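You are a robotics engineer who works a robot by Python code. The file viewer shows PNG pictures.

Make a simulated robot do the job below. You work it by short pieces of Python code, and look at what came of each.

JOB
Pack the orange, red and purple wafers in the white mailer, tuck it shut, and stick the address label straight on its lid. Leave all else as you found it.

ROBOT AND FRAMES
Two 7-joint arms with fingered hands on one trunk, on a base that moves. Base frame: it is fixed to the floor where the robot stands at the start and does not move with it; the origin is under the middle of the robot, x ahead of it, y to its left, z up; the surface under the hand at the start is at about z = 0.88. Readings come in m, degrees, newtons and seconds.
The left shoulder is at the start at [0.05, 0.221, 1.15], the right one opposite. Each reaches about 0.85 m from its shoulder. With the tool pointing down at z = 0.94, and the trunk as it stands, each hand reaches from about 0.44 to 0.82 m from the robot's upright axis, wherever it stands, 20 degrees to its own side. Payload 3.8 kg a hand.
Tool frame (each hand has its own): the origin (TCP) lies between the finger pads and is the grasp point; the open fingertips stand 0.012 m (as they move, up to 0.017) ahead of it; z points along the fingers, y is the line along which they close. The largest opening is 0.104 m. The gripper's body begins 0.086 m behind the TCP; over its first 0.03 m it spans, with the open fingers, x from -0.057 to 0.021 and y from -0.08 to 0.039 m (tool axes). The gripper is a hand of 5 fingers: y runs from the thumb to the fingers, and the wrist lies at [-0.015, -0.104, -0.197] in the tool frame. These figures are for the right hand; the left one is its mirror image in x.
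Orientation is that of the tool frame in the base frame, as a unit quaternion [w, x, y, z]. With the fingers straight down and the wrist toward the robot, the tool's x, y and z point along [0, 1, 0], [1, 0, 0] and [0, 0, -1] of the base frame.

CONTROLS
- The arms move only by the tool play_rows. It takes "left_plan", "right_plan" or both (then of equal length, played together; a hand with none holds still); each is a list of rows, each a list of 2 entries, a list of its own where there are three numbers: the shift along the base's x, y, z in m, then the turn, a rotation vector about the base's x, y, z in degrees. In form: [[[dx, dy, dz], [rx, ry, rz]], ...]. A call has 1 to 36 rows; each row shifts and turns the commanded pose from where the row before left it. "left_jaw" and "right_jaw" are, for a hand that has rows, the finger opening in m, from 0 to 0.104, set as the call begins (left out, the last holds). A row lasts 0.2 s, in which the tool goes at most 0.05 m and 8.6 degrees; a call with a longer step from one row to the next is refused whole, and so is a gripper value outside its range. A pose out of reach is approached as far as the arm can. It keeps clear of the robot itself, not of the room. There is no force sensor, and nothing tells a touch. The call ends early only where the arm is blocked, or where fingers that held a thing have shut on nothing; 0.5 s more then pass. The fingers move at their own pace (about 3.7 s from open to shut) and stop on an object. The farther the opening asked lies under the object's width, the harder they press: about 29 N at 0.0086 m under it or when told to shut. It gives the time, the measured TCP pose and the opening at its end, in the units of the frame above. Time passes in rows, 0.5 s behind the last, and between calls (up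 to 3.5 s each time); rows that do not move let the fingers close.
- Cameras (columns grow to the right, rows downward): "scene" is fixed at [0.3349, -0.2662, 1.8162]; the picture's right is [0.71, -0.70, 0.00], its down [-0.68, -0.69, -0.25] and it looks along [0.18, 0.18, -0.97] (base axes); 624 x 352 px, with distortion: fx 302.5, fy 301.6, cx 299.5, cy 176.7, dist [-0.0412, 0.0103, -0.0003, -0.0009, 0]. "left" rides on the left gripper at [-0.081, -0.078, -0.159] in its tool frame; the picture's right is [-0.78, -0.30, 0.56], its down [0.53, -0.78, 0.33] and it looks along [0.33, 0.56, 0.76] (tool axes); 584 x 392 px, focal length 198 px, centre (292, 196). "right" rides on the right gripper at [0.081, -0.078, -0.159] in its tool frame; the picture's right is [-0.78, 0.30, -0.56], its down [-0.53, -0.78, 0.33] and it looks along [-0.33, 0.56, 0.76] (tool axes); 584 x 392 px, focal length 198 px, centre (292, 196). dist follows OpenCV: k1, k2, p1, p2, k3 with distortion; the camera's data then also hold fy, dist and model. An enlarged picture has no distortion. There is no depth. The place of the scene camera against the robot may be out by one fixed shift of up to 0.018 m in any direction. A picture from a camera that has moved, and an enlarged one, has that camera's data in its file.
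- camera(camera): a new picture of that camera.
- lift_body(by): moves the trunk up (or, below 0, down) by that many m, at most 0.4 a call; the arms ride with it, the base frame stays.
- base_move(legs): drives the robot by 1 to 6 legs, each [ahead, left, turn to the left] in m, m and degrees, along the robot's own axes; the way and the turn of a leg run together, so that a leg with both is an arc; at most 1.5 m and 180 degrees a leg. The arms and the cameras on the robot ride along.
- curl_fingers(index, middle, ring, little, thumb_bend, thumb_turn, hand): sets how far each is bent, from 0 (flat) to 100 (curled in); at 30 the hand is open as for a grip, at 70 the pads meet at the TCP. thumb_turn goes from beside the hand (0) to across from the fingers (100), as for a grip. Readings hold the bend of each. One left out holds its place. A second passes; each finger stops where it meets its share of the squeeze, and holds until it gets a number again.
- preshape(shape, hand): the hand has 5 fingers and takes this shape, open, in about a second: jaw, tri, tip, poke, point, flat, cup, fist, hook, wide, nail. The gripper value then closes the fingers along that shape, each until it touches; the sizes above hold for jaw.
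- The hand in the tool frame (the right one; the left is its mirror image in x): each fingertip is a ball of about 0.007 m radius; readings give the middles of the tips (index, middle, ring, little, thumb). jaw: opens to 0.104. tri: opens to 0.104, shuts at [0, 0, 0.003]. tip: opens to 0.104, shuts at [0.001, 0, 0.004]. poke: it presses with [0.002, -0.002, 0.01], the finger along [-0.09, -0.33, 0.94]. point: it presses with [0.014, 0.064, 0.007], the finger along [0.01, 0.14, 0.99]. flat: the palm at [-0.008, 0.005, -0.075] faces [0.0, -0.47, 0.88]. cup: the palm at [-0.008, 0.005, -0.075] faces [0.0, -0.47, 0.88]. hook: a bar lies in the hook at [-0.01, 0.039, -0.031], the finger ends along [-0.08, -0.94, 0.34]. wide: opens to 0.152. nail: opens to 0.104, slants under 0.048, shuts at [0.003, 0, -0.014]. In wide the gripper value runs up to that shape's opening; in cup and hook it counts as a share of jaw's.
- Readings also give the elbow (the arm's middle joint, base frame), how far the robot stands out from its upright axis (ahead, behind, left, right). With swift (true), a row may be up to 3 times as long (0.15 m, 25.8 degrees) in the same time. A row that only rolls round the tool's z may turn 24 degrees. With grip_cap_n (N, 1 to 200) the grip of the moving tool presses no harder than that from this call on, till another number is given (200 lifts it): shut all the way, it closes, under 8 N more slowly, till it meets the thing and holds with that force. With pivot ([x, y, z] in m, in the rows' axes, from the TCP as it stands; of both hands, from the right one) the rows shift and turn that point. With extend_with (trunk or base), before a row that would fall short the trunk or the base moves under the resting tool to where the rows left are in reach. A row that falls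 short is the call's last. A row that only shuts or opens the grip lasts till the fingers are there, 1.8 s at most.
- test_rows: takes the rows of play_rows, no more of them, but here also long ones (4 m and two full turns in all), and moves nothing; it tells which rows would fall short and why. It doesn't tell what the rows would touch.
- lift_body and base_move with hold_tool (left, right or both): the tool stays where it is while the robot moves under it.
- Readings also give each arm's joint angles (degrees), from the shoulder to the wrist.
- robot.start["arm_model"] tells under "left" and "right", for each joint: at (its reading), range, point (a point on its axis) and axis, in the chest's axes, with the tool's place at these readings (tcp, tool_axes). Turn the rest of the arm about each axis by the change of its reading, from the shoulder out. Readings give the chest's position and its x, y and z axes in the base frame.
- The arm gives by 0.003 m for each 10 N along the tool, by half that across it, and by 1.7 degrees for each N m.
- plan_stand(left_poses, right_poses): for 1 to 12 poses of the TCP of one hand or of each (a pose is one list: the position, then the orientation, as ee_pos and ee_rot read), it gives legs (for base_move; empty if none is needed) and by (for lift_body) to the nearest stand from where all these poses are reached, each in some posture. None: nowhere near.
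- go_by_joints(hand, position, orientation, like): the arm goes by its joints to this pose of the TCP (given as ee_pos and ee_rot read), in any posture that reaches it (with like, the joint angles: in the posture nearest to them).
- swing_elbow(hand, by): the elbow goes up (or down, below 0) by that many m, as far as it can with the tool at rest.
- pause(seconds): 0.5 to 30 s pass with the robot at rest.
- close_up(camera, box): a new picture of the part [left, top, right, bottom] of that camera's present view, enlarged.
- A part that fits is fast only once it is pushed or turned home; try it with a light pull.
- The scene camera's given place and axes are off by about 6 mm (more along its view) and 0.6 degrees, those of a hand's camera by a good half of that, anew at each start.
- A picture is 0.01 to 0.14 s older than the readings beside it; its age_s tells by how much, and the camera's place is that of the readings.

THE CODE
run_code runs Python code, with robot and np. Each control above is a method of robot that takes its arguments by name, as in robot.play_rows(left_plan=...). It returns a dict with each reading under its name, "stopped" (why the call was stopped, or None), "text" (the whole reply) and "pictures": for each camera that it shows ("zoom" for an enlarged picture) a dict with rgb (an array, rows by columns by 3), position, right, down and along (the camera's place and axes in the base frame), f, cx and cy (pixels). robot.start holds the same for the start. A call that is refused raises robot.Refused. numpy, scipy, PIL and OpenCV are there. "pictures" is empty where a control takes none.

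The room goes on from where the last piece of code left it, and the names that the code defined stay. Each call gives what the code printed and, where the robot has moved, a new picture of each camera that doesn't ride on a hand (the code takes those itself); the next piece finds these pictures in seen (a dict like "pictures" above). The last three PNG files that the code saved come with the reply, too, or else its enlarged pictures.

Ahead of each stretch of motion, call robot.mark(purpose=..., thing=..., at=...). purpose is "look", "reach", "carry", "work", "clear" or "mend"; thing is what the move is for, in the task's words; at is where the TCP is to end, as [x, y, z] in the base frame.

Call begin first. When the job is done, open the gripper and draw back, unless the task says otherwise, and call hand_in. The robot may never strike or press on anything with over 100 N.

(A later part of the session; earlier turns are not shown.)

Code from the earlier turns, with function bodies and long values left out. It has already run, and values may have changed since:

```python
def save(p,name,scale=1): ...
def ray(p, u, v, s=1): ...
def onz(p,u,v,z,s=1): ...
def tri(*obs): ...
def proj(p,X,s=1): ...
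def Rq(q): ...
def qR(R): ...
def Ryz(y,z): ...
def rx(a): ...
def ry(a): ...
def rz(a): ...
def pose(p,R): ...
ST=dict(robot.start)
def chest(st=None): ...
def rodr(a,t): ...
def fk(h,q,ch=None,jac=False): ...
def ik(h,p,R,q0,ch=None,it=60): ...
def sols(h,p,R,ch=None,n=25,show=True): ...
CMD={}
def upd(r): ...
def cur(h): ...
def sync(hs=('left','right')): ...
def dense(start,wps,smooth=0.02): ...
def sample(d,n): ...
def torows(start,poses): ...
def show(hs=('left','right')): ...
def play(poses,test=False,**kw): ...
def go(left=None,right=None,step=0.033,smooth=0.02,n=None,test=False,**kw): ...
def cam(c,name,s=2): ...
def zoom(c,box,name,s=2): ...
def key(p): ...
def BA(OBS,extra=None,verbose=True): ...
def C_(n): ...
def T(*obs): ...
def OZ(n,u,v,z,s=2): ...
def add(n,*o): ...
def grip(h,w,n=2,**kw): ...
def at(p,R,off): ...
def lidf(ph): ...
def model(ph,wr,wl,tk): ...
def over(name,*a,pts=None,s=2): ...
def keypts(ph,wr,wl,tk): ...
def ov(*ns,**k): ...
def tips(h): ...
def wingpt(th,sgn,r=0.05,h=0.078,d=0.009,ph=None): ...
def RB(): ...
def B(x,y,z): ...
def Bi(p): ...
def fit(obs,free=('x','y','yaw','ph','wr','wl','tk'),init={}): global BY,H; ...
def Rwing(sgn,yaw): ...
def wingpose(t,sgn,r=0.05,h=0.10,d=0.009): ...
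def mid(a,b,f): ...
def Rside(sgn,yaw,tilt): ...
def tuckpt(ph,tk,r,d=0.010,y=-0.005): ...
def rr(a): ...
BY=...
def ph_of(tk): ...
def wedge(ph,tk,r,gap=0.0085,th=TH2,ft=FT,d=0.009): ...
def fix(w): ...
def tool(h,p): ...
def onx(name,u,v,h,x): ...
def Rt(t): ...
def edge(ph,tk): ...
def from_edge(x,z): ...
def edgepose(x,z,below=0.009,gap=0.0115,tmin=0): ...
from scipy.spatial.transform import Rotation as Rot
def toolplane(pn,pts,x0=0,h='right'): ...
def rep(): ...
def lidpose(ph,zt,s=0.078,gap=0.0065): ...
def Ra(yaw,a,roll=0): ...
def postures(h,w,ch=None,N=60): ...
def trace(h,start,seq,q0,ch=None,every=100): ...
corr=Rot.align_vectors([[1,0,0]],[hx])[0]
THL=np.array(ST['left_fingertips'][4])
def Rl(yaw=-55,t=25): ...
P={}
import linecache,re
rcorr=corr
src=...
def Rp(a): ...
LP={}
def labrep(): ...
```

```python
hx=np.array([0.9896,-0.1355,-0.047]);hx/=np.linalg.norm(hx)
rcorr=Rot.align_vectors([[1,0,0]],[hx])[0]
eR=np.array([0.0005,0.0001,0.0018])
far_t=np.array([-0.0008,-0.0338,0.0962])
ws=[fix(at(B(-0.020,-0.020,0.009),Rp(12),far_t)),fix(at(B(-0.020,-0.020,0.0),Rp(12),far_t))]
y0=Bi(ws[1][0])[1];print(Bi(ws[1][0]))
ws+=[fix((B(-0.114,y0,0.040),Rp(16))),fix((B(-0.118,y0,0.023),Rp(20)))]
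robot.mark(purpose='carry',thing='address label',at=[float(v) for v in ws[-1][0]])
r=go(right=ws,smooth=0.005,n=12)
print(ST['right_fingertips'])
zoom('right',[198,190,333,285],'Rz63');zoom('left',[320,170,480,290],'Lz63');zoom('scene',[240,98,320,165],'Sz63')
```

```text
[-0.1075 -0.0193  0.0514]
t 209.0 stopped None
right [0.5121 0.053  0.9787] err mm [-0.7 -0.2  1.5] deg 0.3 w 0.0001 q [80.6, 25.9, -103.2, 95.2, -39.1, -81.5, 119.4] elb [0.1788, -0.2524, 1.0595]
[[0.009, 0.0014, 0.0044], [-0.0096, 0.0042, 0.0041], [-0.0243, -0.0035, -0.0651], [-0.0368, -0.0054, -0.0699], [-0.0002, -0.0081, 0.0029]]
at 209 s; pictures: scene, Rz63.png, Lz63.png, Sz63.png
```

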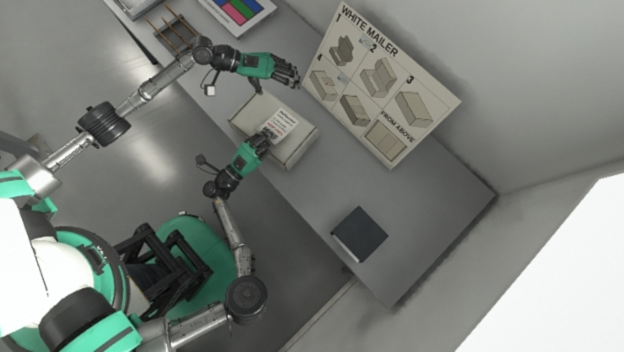

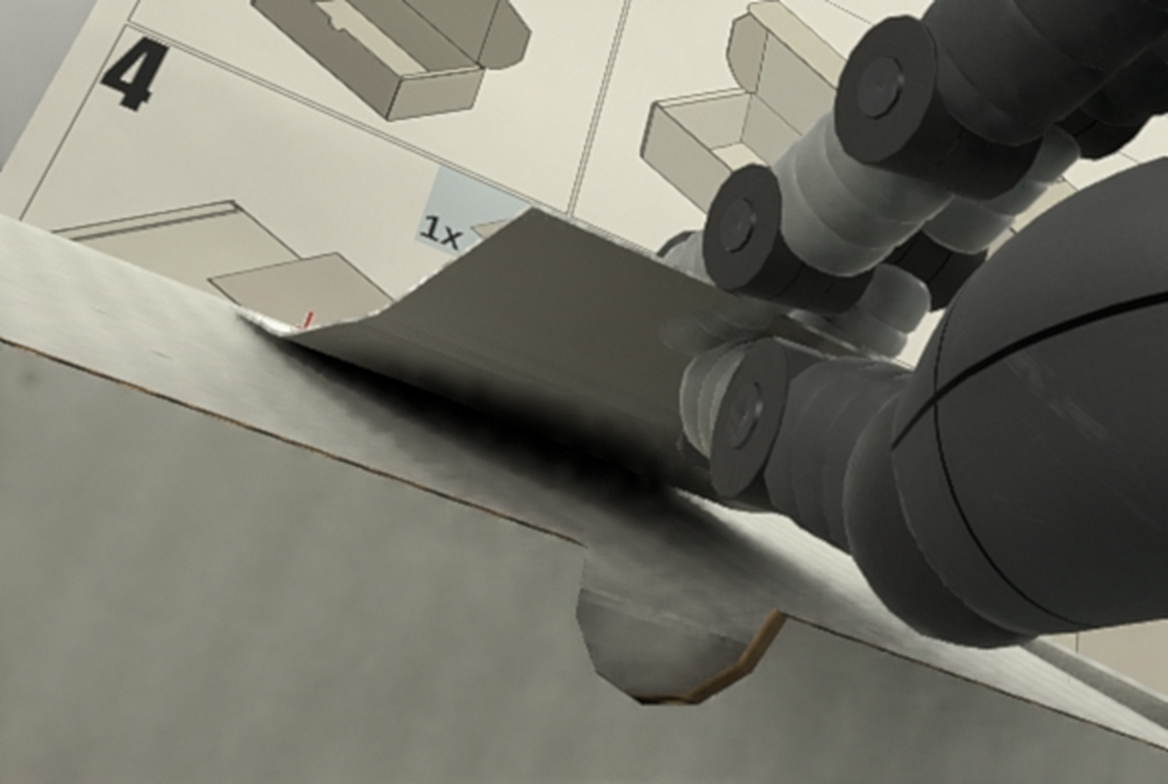

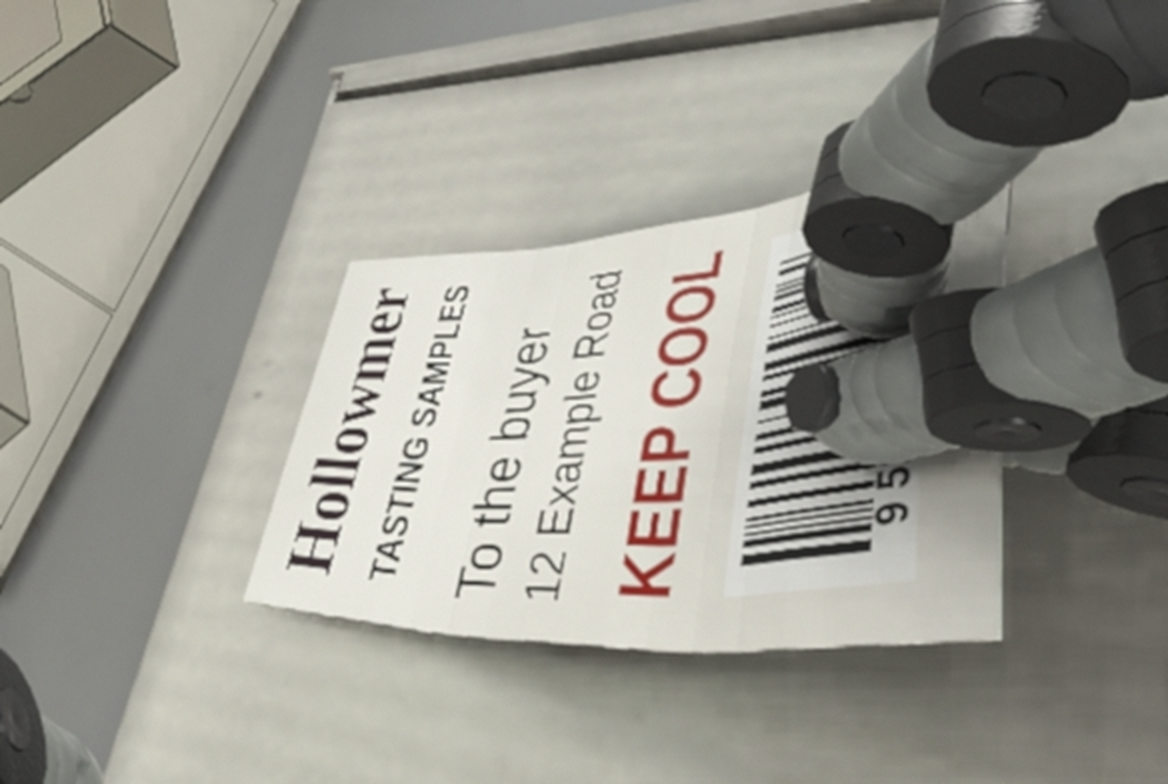

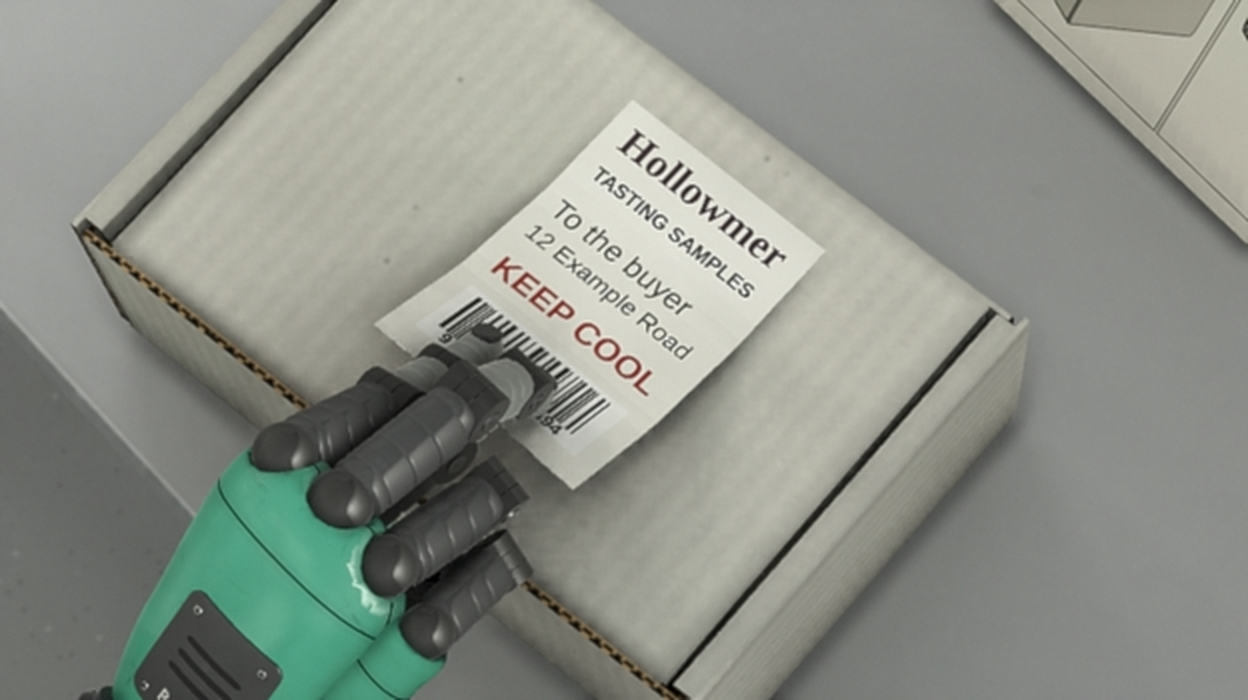

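```python
LP={}
LP['BL']=T(('Sz63',373,323),('Rz63',531,208),('Lz63',1002,640))
LP['TL']=T(('Sz63',632,99),('Lz63',245,599));LP['TR']=T(('Sz63',826,248),('Lz63',351,261))
LP['ML']=T(('Sz63',459,266),('Rz63',386,311),('Lz63',700,651))
LP['BR']=(OZ('Sz63',573,490,LP['BL'][0][2]),0)
labrep()
e=[Bi(OZ('Sz63',u,v,0.956)) for u,v in [(632,99),(826,248),(594,0),(989,305)]];print(e)
print([np.degrees(np.arctan2(*(a-b)[[1,0]])) for a,b in ((e[0],e[1]),(e[2],e[3]))])
print(np.array([Bi(t) for t in tips('right')]),np.array([Bi(t) for t in tips('left')]))
print('left thumb seen',Bi(T(('S62',512,62),('R62',372,405))[0]))
```

```text
BL [-0.1287  0.0177  0.026 ] [0.0007 0.0005 0.0007] [ 0.0362 -0.0053 -0.0117]
TL [-0.0203  0.016   0.0025] [0.0002 0.0002] [0.0418 0.0092 0.0981]
TR [-0.0208 -0.0594  0.0019] [0.0004 0.0004] [-0.0329  0.0191  0.1014]
ML [-0.0954  0.0168  0.0102] [0.0006 0.0004 0.0006] [ 0.0366 -0.0088  0.025 ]
BR [-0.131  -0.0586  0.026 ] 0 [-0.0395  0.0047 -0.0103]
TL TR 0.0754 az 89.6 el 0.4 [ 0.9904 -0.1317 -0.0429]
BL BR 0.0764 az 88.2 el 0.0 [ 0.9913 -0.1307 -0.0181]
ML BL 0.0369 az -1.5 el -25.4 [ 0.0093 -0.0959  0.9953]
TL ML 0.0755 az -0.6 el -5.8 [0.0691 0.2385 0.9687]
TL BL 0.1109 az -0.9 el -12.2 [0.0501 0.1304 0.9902]
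TR BR 0.1128 az -0.4 el -12.3 [0.0583 0.1278 0.9901]
[array([-0.0192,  0.0171,  0.    ]), array([-0.0197, -0.0587,  0.    ]), array([-0.0014,  0.0473,  0.    ]), array([-0.0034, -0.1073,  0.    ])]
[np.float64(89.59908489908688), np.float64(89.27319566627081)]
[[-0.1138 -0.0109  0.0235]
 [-0.1149 -0.0297  0.0241]
 [-0.1837 -0.0399  0.0389]
 [-0.19   -0.0518  0.0373]
 [-0.1192 -0.0186  0.0141]] [[ 0.0168 -0.0208  0.1094]
 [ 0.0304 -0.0118  0.1084]
 [ 0.0446 -0.0019  0.1115]
 [ 0.0515  0.0158  0.1276]
 [-0.0409  0.0699  0.0606]]
left thumb seen [-0.0424  0.0705  0.0605]
at 209 s; pictures: none, as the robot has not moved
```

```python
l1=at(B(-0.039,-0.021,0.032),Rl(),THL);l2=at(B(-0.039,-0.021,0.0045),Rl(),THL);l15=at(B(-0.039,-0.021,0.013),Rl(),THL)
robot.mark(purpose='work',thing='address label',at=[float(v) for v in l2[0]])
a=sample(dense(CMD['left'],[l1,l15],0.01),8);a+=sample(dense(a[-1],[l2],0),3)
play({'left':a})
print(np.array([Bi(t) for t in tips('left')]))
zoom('right',[188,180,333,285],'Rz64');zoom('left',[280,200,520,380],'Lz64');zoom('scene',[240,98,320,165],'Sz64')
```

```text
t 211.5 stopped None
left [0.6265 0.0201 0.9897] err mm [-1.2 -1.2  2.7] deg 0.3 w 0.1009 q [84.0, -1.4, -43.3, 29.6, 76.4, -44.7, -39.4] elb [0.2067, 0.2649, 1.0997]
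[[ 0.0171 -0.1128  0.0562]
 [ 0.0307 -0.1039  0.0552]
 [ 0.0449 -0.094   0.0583]
 [ 0.0517 -0.0762  0.0744]
 [-0.0406 -0.0221  0.0074]]
at 212 s; pictures: scene, Rz64.png, Lz64.png, Sz64.png
```

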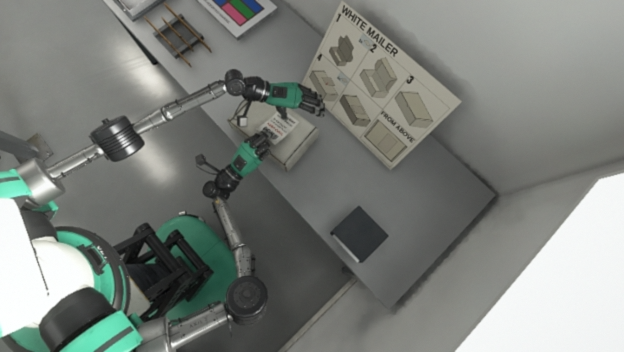

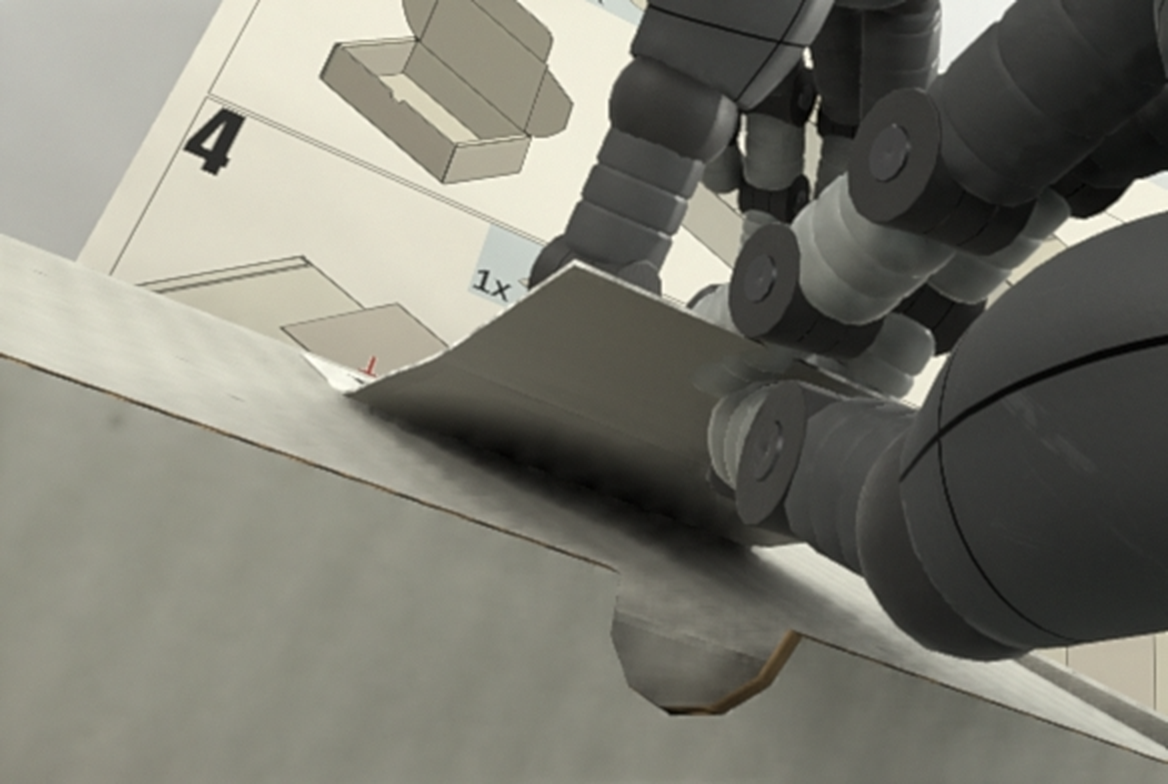

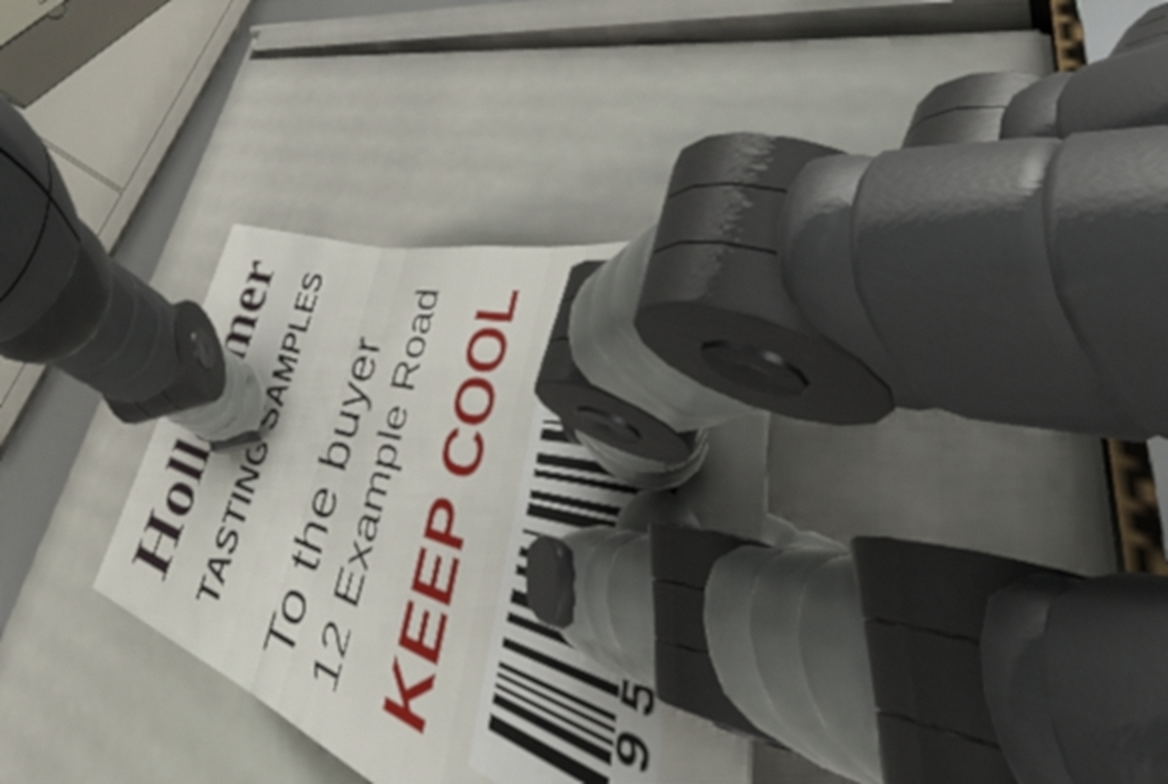

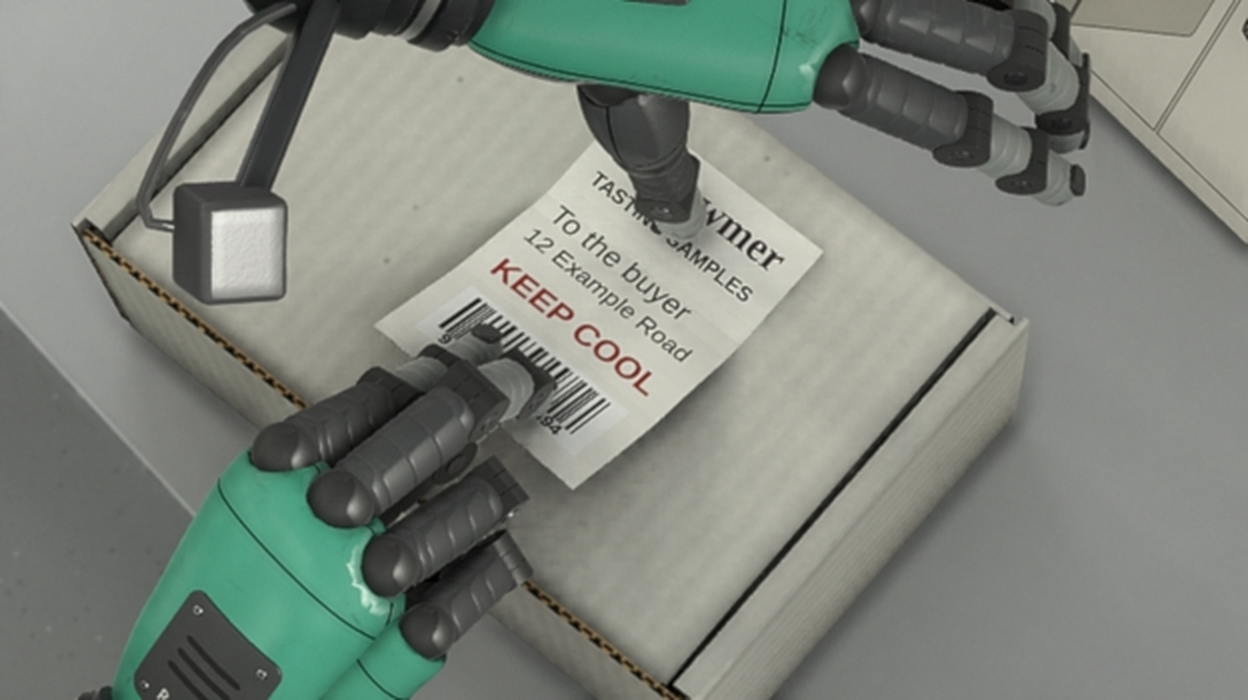

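```python
p0,R0=CMD['right']
a=[(p0+[0,0,0.003],R0),(p0+[0,0,0.006],R0),(p0+RB().apply([-0.001,0,0.007]),R0)]
wA=(p0+RB().apply([-0.05,0,0.007]),R0);wB=(B(-0.215,-0.085,0.04),Ra(BY,20))
a+=sample(dense(a[-1],[wA,wB],0.012),9)
robot.mark(purpose='clear',thing='address label',at=[float(v) for v in wB[0]])
play({'right':a},right_jaw=0.015)
cam('right','R65');zoom('left',[280,200,520,380],'Lz65');zoom('scene',[240,98,320,165],'Sz65')
```

```text
t 214.5 stopped None
right [ 0.4238 -0.0235  0.9994] err mm [-0.8 -0.3  3.4] deg 0.1 w 0.0175 q [85.5, 49.8, -111.0, 122.7, -47.0, -80.1, 115.1] elb [0.1218, -0.3522, 1.0938]
at 215 s; pictures: scene, R65.png, Lz65.png, Sz65.png
```

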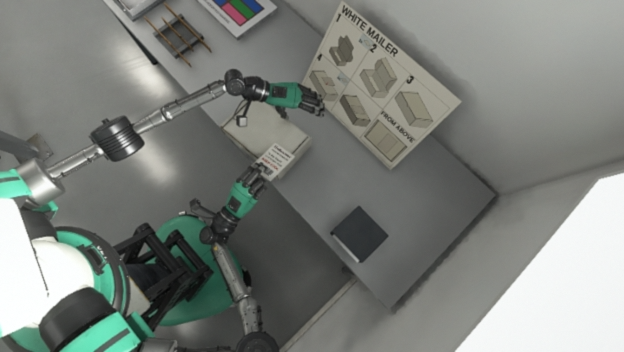

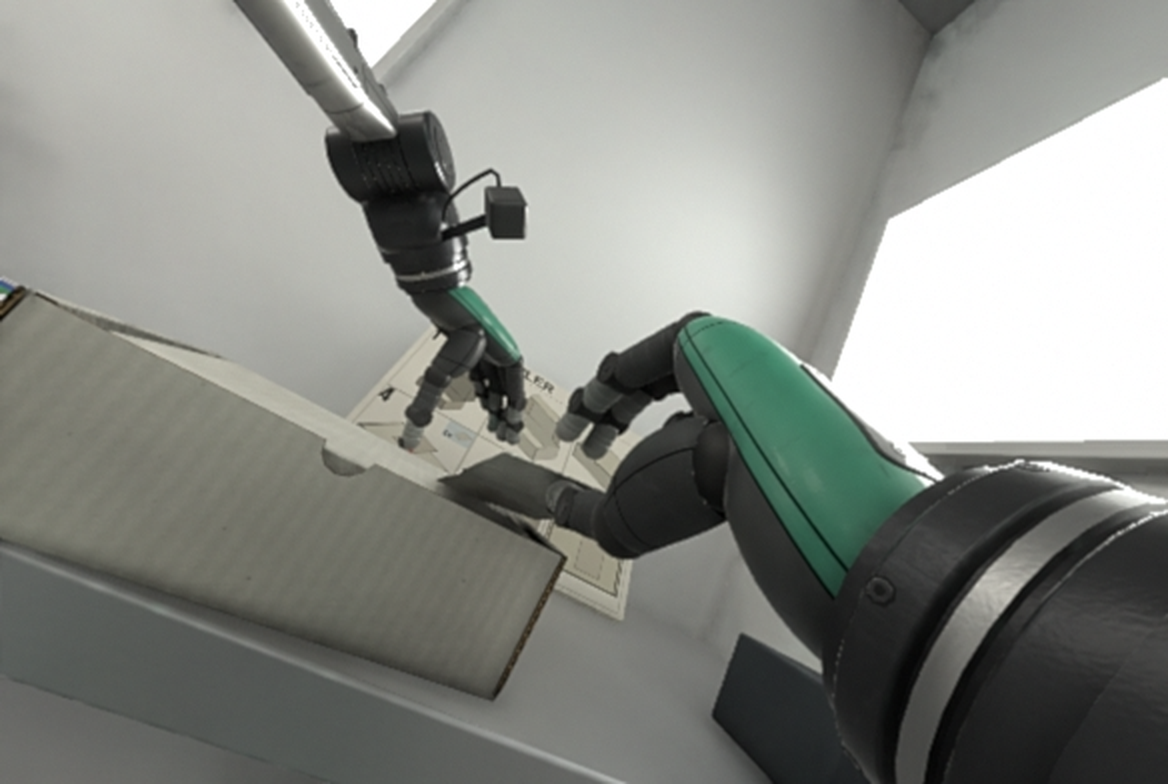

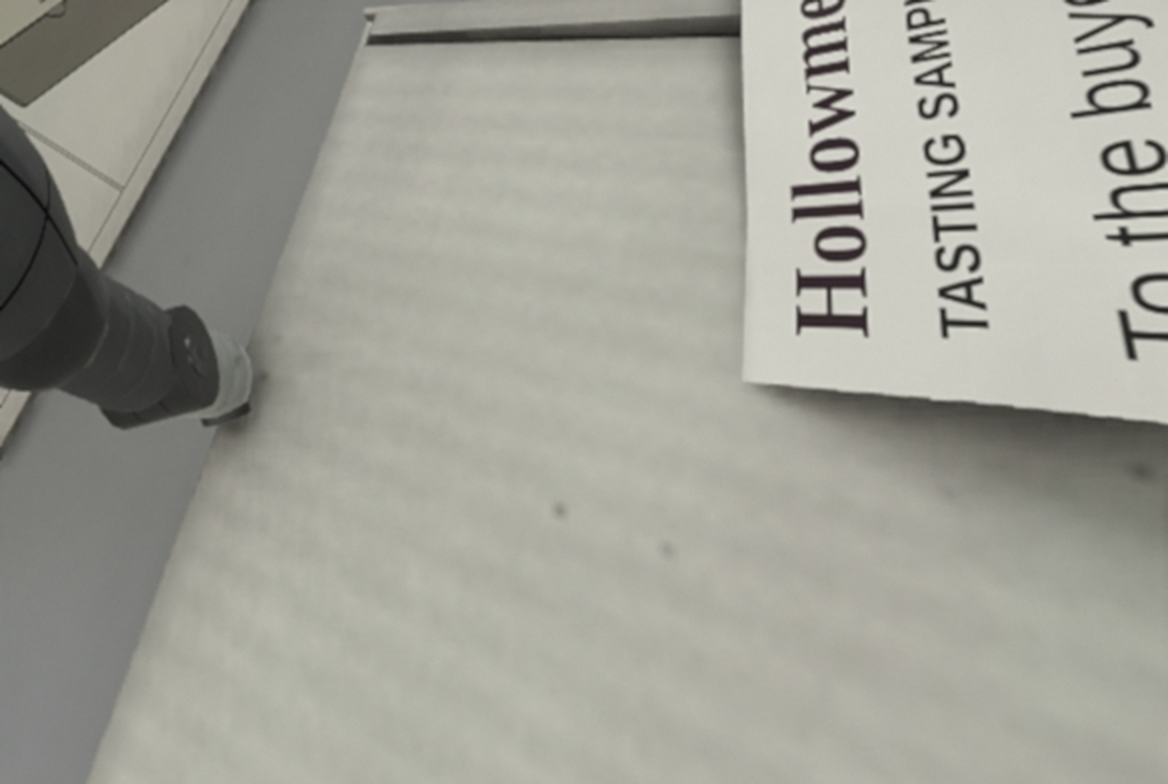

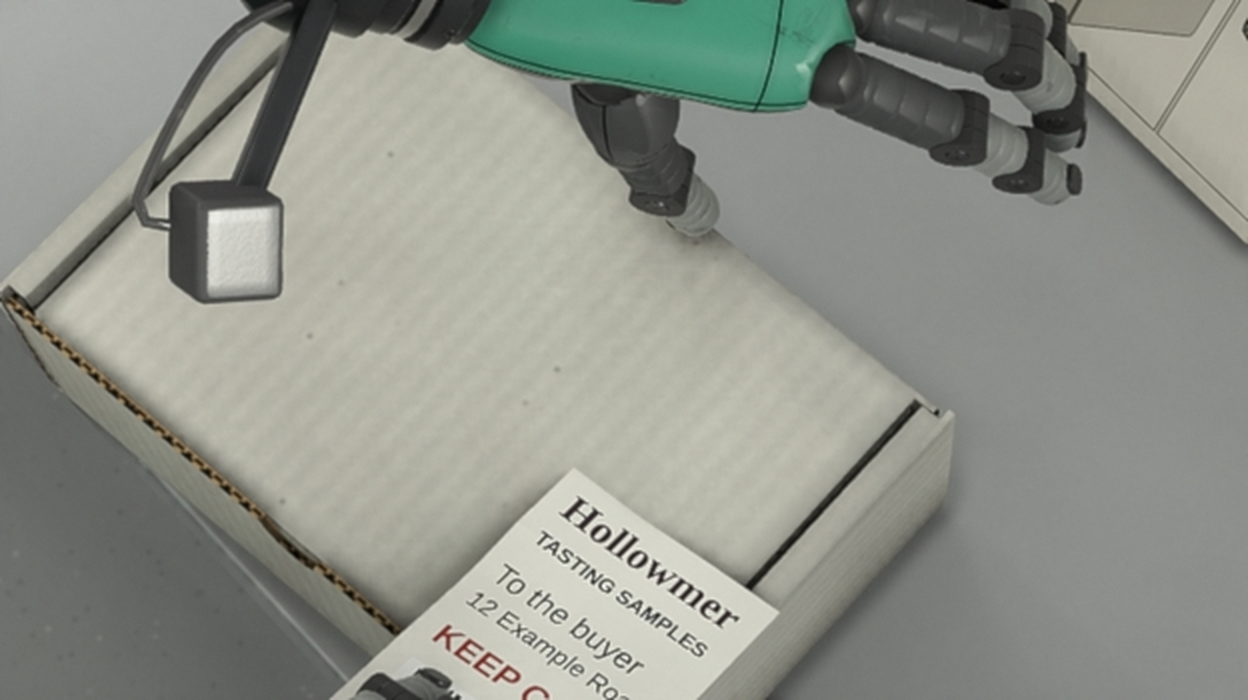

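```python
print(ST['right_fingertips'],ST['right_bend'],ST['left_fingertips']);show()
zoom('right',[205,185,335,280],'Rz65');cam('left','L65');zoom('scene',[215,95,325,200],'S65')
```

```text
[[0.0094, 0.0157, 0.0039], [-0.0083, 0.0137, 0.0037], [-0.0249, -0.0071, -0.0565], [-0.0361, -0.0085, -0.0618], [0.0001, -0.0186, 0.0032]] [64.0, 64.0, 95.0, 96.0, 62.0, 100.0] [[-0.0058, 0.0585, 0.0023], [0.0105, 0.0586, 0.0034], [0.0278, 0.06, 0.0006], [0.0436, 0.0572, -0.0185], [0.0013, -0.0546, 0.0026]]
left [0.6264 0.0204 0.9899] err mm [-1.3 -0.9  2.9] deg 0.3 w 0.0922 q [83.9, -1.3, -43.3, 29.8, 76.3, -44.7, -39.2] elb [0.2099, 0.2661, 1.0979]
right [ 0.4238 -0.0235  0.9994] err mm [-0.8 -0.3  3.4] deg 0.1 w 0.0175 q [85.5, 49.8, -111.0, 122.7, -47.0, -80.1, 115.1] elb [0.1218, -0.3522, 1.0938]
at 218 s; pictures: Rz65.png, L65.png, S65.png
```

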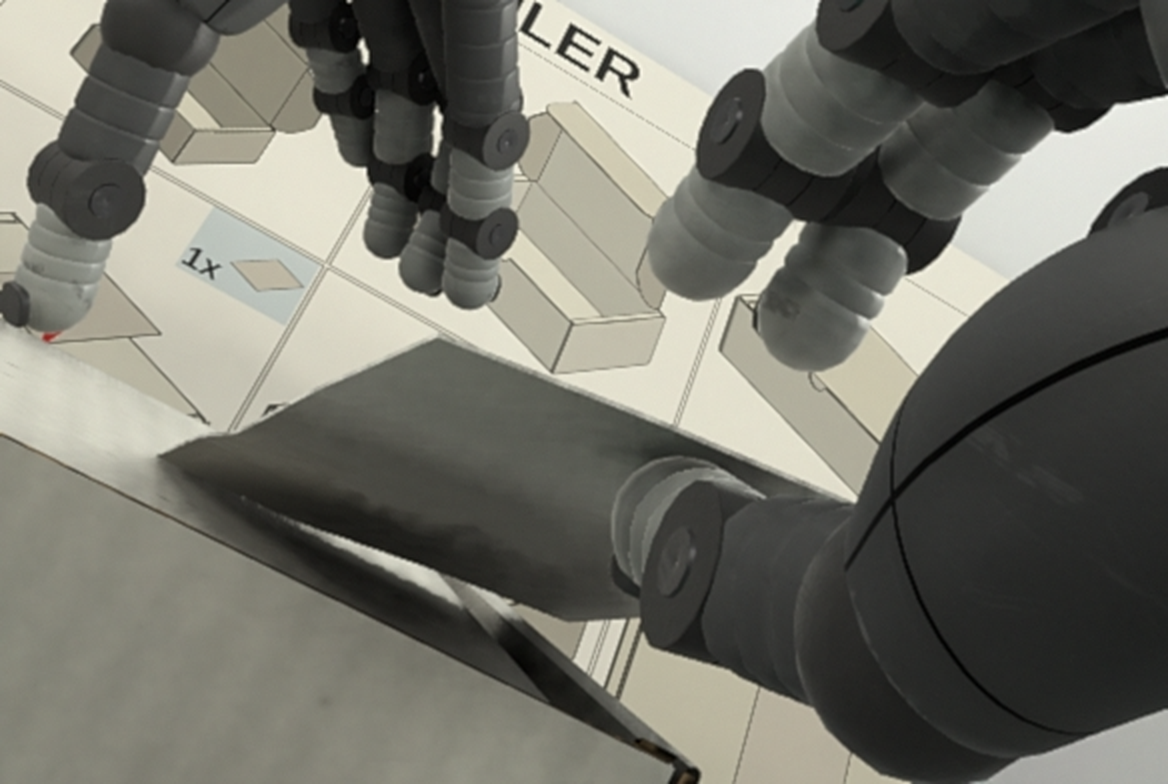

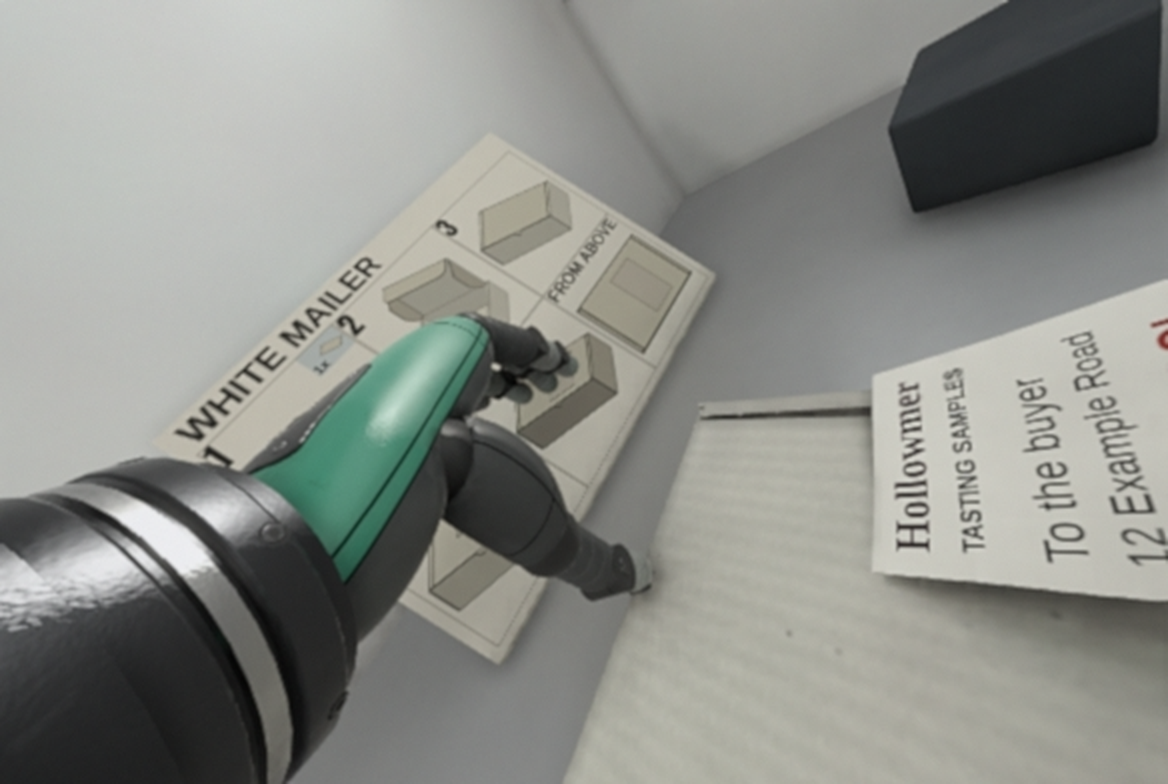

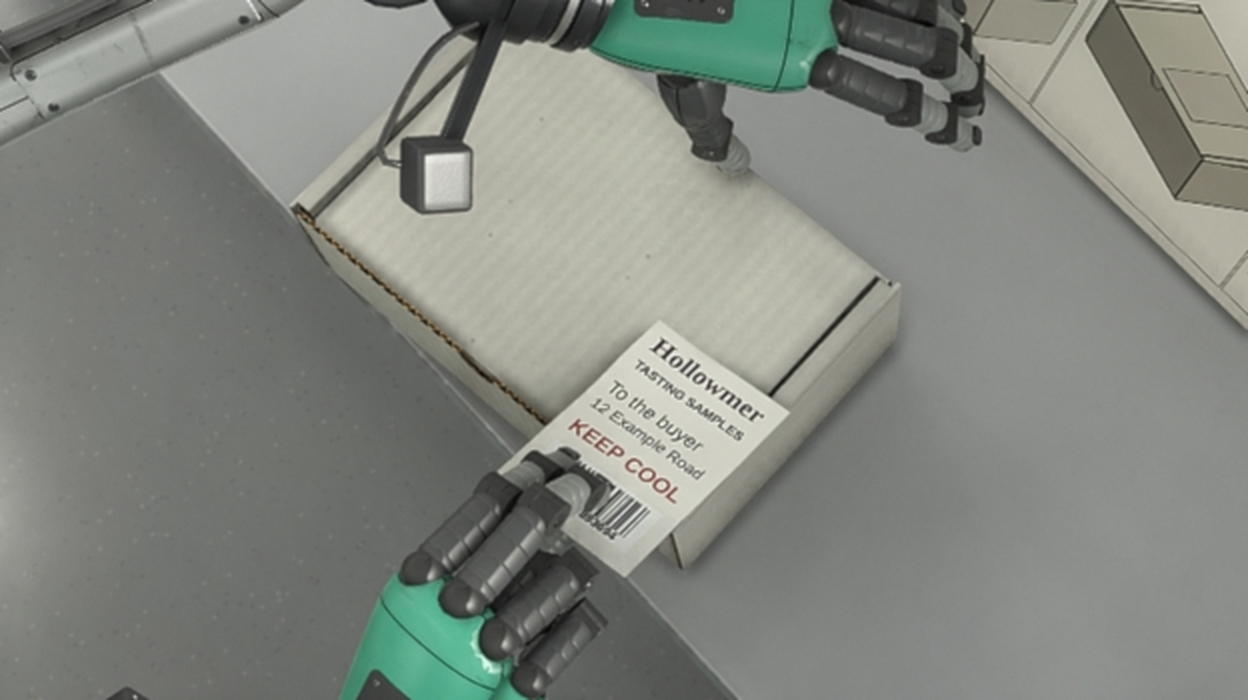

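```python
fit([('FLt','S65',290,207),('BRt','S65',901,287),('FRb','S65',684,571),('BRt','L65',701,403),('FLt','R65',22,286),('FRt','R65',567,557),('FRb','R65',494,700),('BRt','Sz65',955,415),('FLt','Sz65',1,289)],free=('x','y','yaw'),init=dict(x=593))
print('centre',B(-0.077,0,0),'orig',np.array([0.6425,0.0712,0])+rz(-1.2).apply([-0.077,0,0]))
LP={}
LP['TL']=T(('Sz65',574,467),('Lz65',743,381),('Rz65',157,455));LP['TR']=T(('Sz65',780,612),('L65',873,375),('Rz65',562,620))
LP['BL']=T(('S65',497,470),('Rz65',438,337))
labrep()
print(np.array([Bi(t) for t in tips('right')]),np.array([Bi(t) for t in tips('left')]))
print('left thumb seen',Bi(T(('Sz65',695,212),('Rz65',56,293),('Lz65',215,378))[0]))
zoom('right',[180,205,230,240],'Rz65b');zoom('right',[255,228,305,262],'Rz65c')
```

```text
{'x': 595.0, 'y': 80.1, 'z': 956.0, 'roll': 0.0, 'pitch': 0.0, 'yaw': 5.1, 'ph': 90.0, 'wr': 88.0, 'wl': 88.0, 'tk': 90.0} [1.7 0.7 0.7 1.4 1.7 1.1 2.3 1.3 0.5]
centre [0.5183 0.0732 0.956 ] orig [0.5655 0.0728 0.    ]
TL [-0.0839 -0.0473 -0.0024] [0.0017 0.001  0.0011] [ 0.0382 -0.0101  0.1066]
TR [-0.0794 -0.1224  0.0035] [0.0009 0.0013 0.0011] [-0.037  -0.0037  0.107 ]
BL [-0.1886 -0.0512  0.0296] [0.0013 0.0013] [ 0.0369 -0.0157 -0.0028]
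TL TR 0.0754 az 93.4 el -4.5 [ 0.9963 -0.0855 -0.0054]
TL BL 0.1095 az 2.1 el -17.0 [0.0112 0.0512 0.9986]
[[-0.171  -0.0783  0.0568]
 [-0.1714 -0.0961  0.055 ]
 [-0.2346 -0.1143  0.0559]
 [-0.2398 -0.1256  0.0564]
 [-0.183  -0.0879  0.0248]] [[ 0.0536 -0.1091  0.0563]
 [ 0.067  -0.0999  0.0553]
 [ 0.081  -0.0896  0.0584]
 [ 0.0874 -0.0717  0.0746]
 [-0.0019 -0.0225  0.0087]]
left thumb seen [-0.0038 -0.0236  0.0082]
at 221 s; pictures: Rz65b.png, Rz65c.png
```

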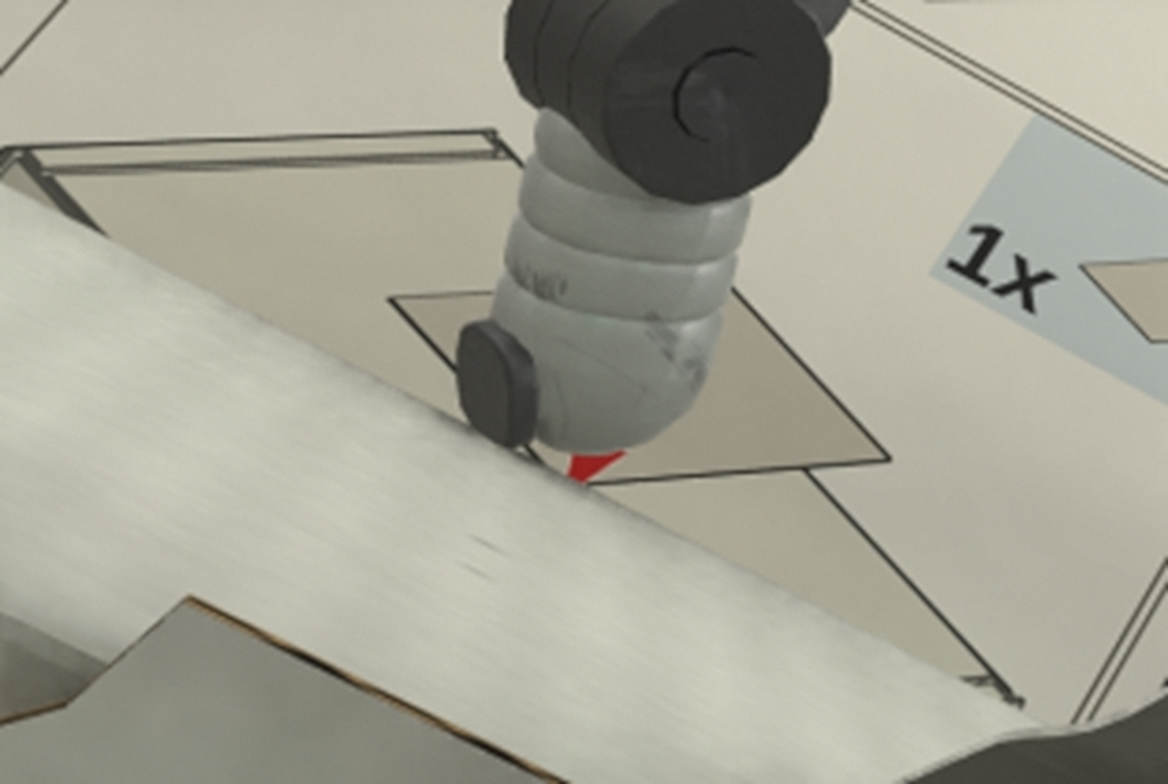

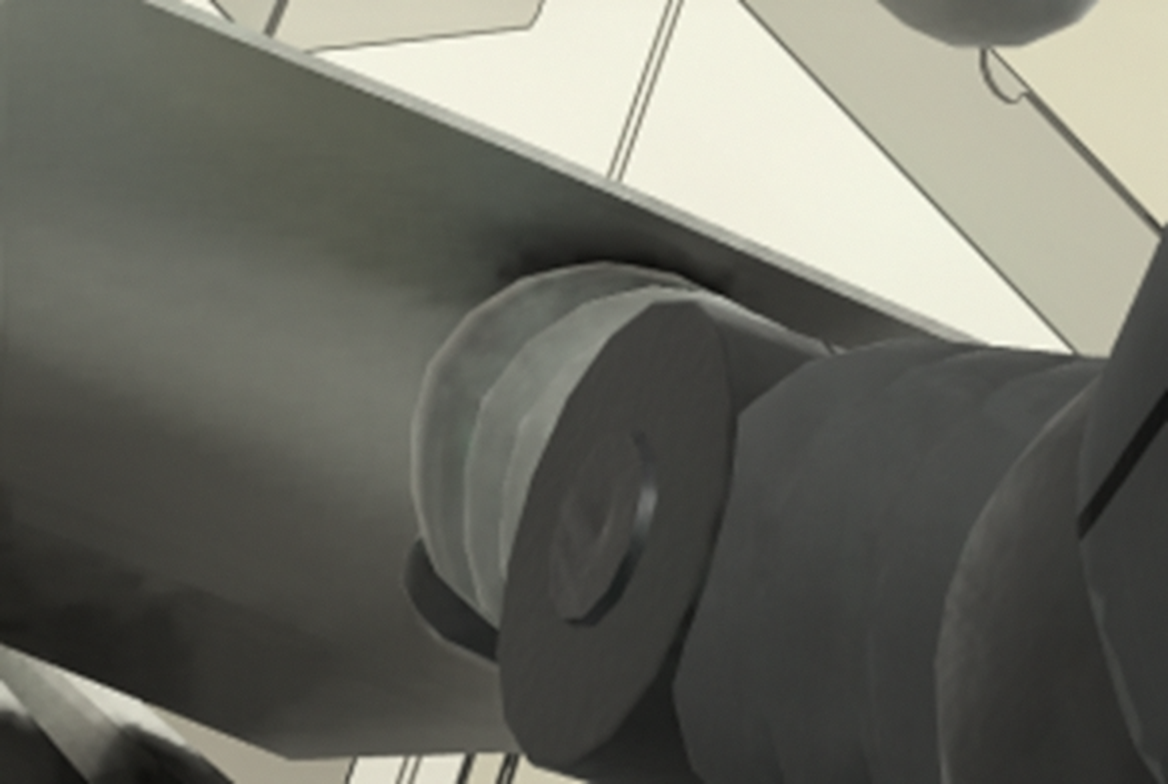

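```python
robot.mark(purpose='mend',thing='address label',at=[float(v) for v in B(-0.126,-0.02,0.028)])
zoom('right',[205,185,335,280],'Rz66a')
grip('right',0.0,2,grip_cap_n=10)
zoom('right',[205,185,335,280],'Rz66');zoom('scene',[235,125,315,192],'Sz66')
```

```text
t 223.0 None [[0.0092, 0.0029, 0.0028], [-0.0089, 0.0026, 0.003], [-0.0251, -0.0071, -0.0636], [-0.036, -0.0071, -0.0691], [0.0014, -0.0094, 0.0023]] [71.0, 71.0, 100.0, 100.0, 67.0, 100.0]
right [ 0.4238 -0.0233  0.9994] err mm [-0.8 -0.1  3.4] deg 0.1 w 0.0024 q [85.5, 49.8, -110.9, 122.7, -47.0, -80.2, 115.0] elb [0.1218, -0.3522, 1.0938]
at 224 s; pictures: scene, Rz66a.png, Rz66.png, Sz66.png
```

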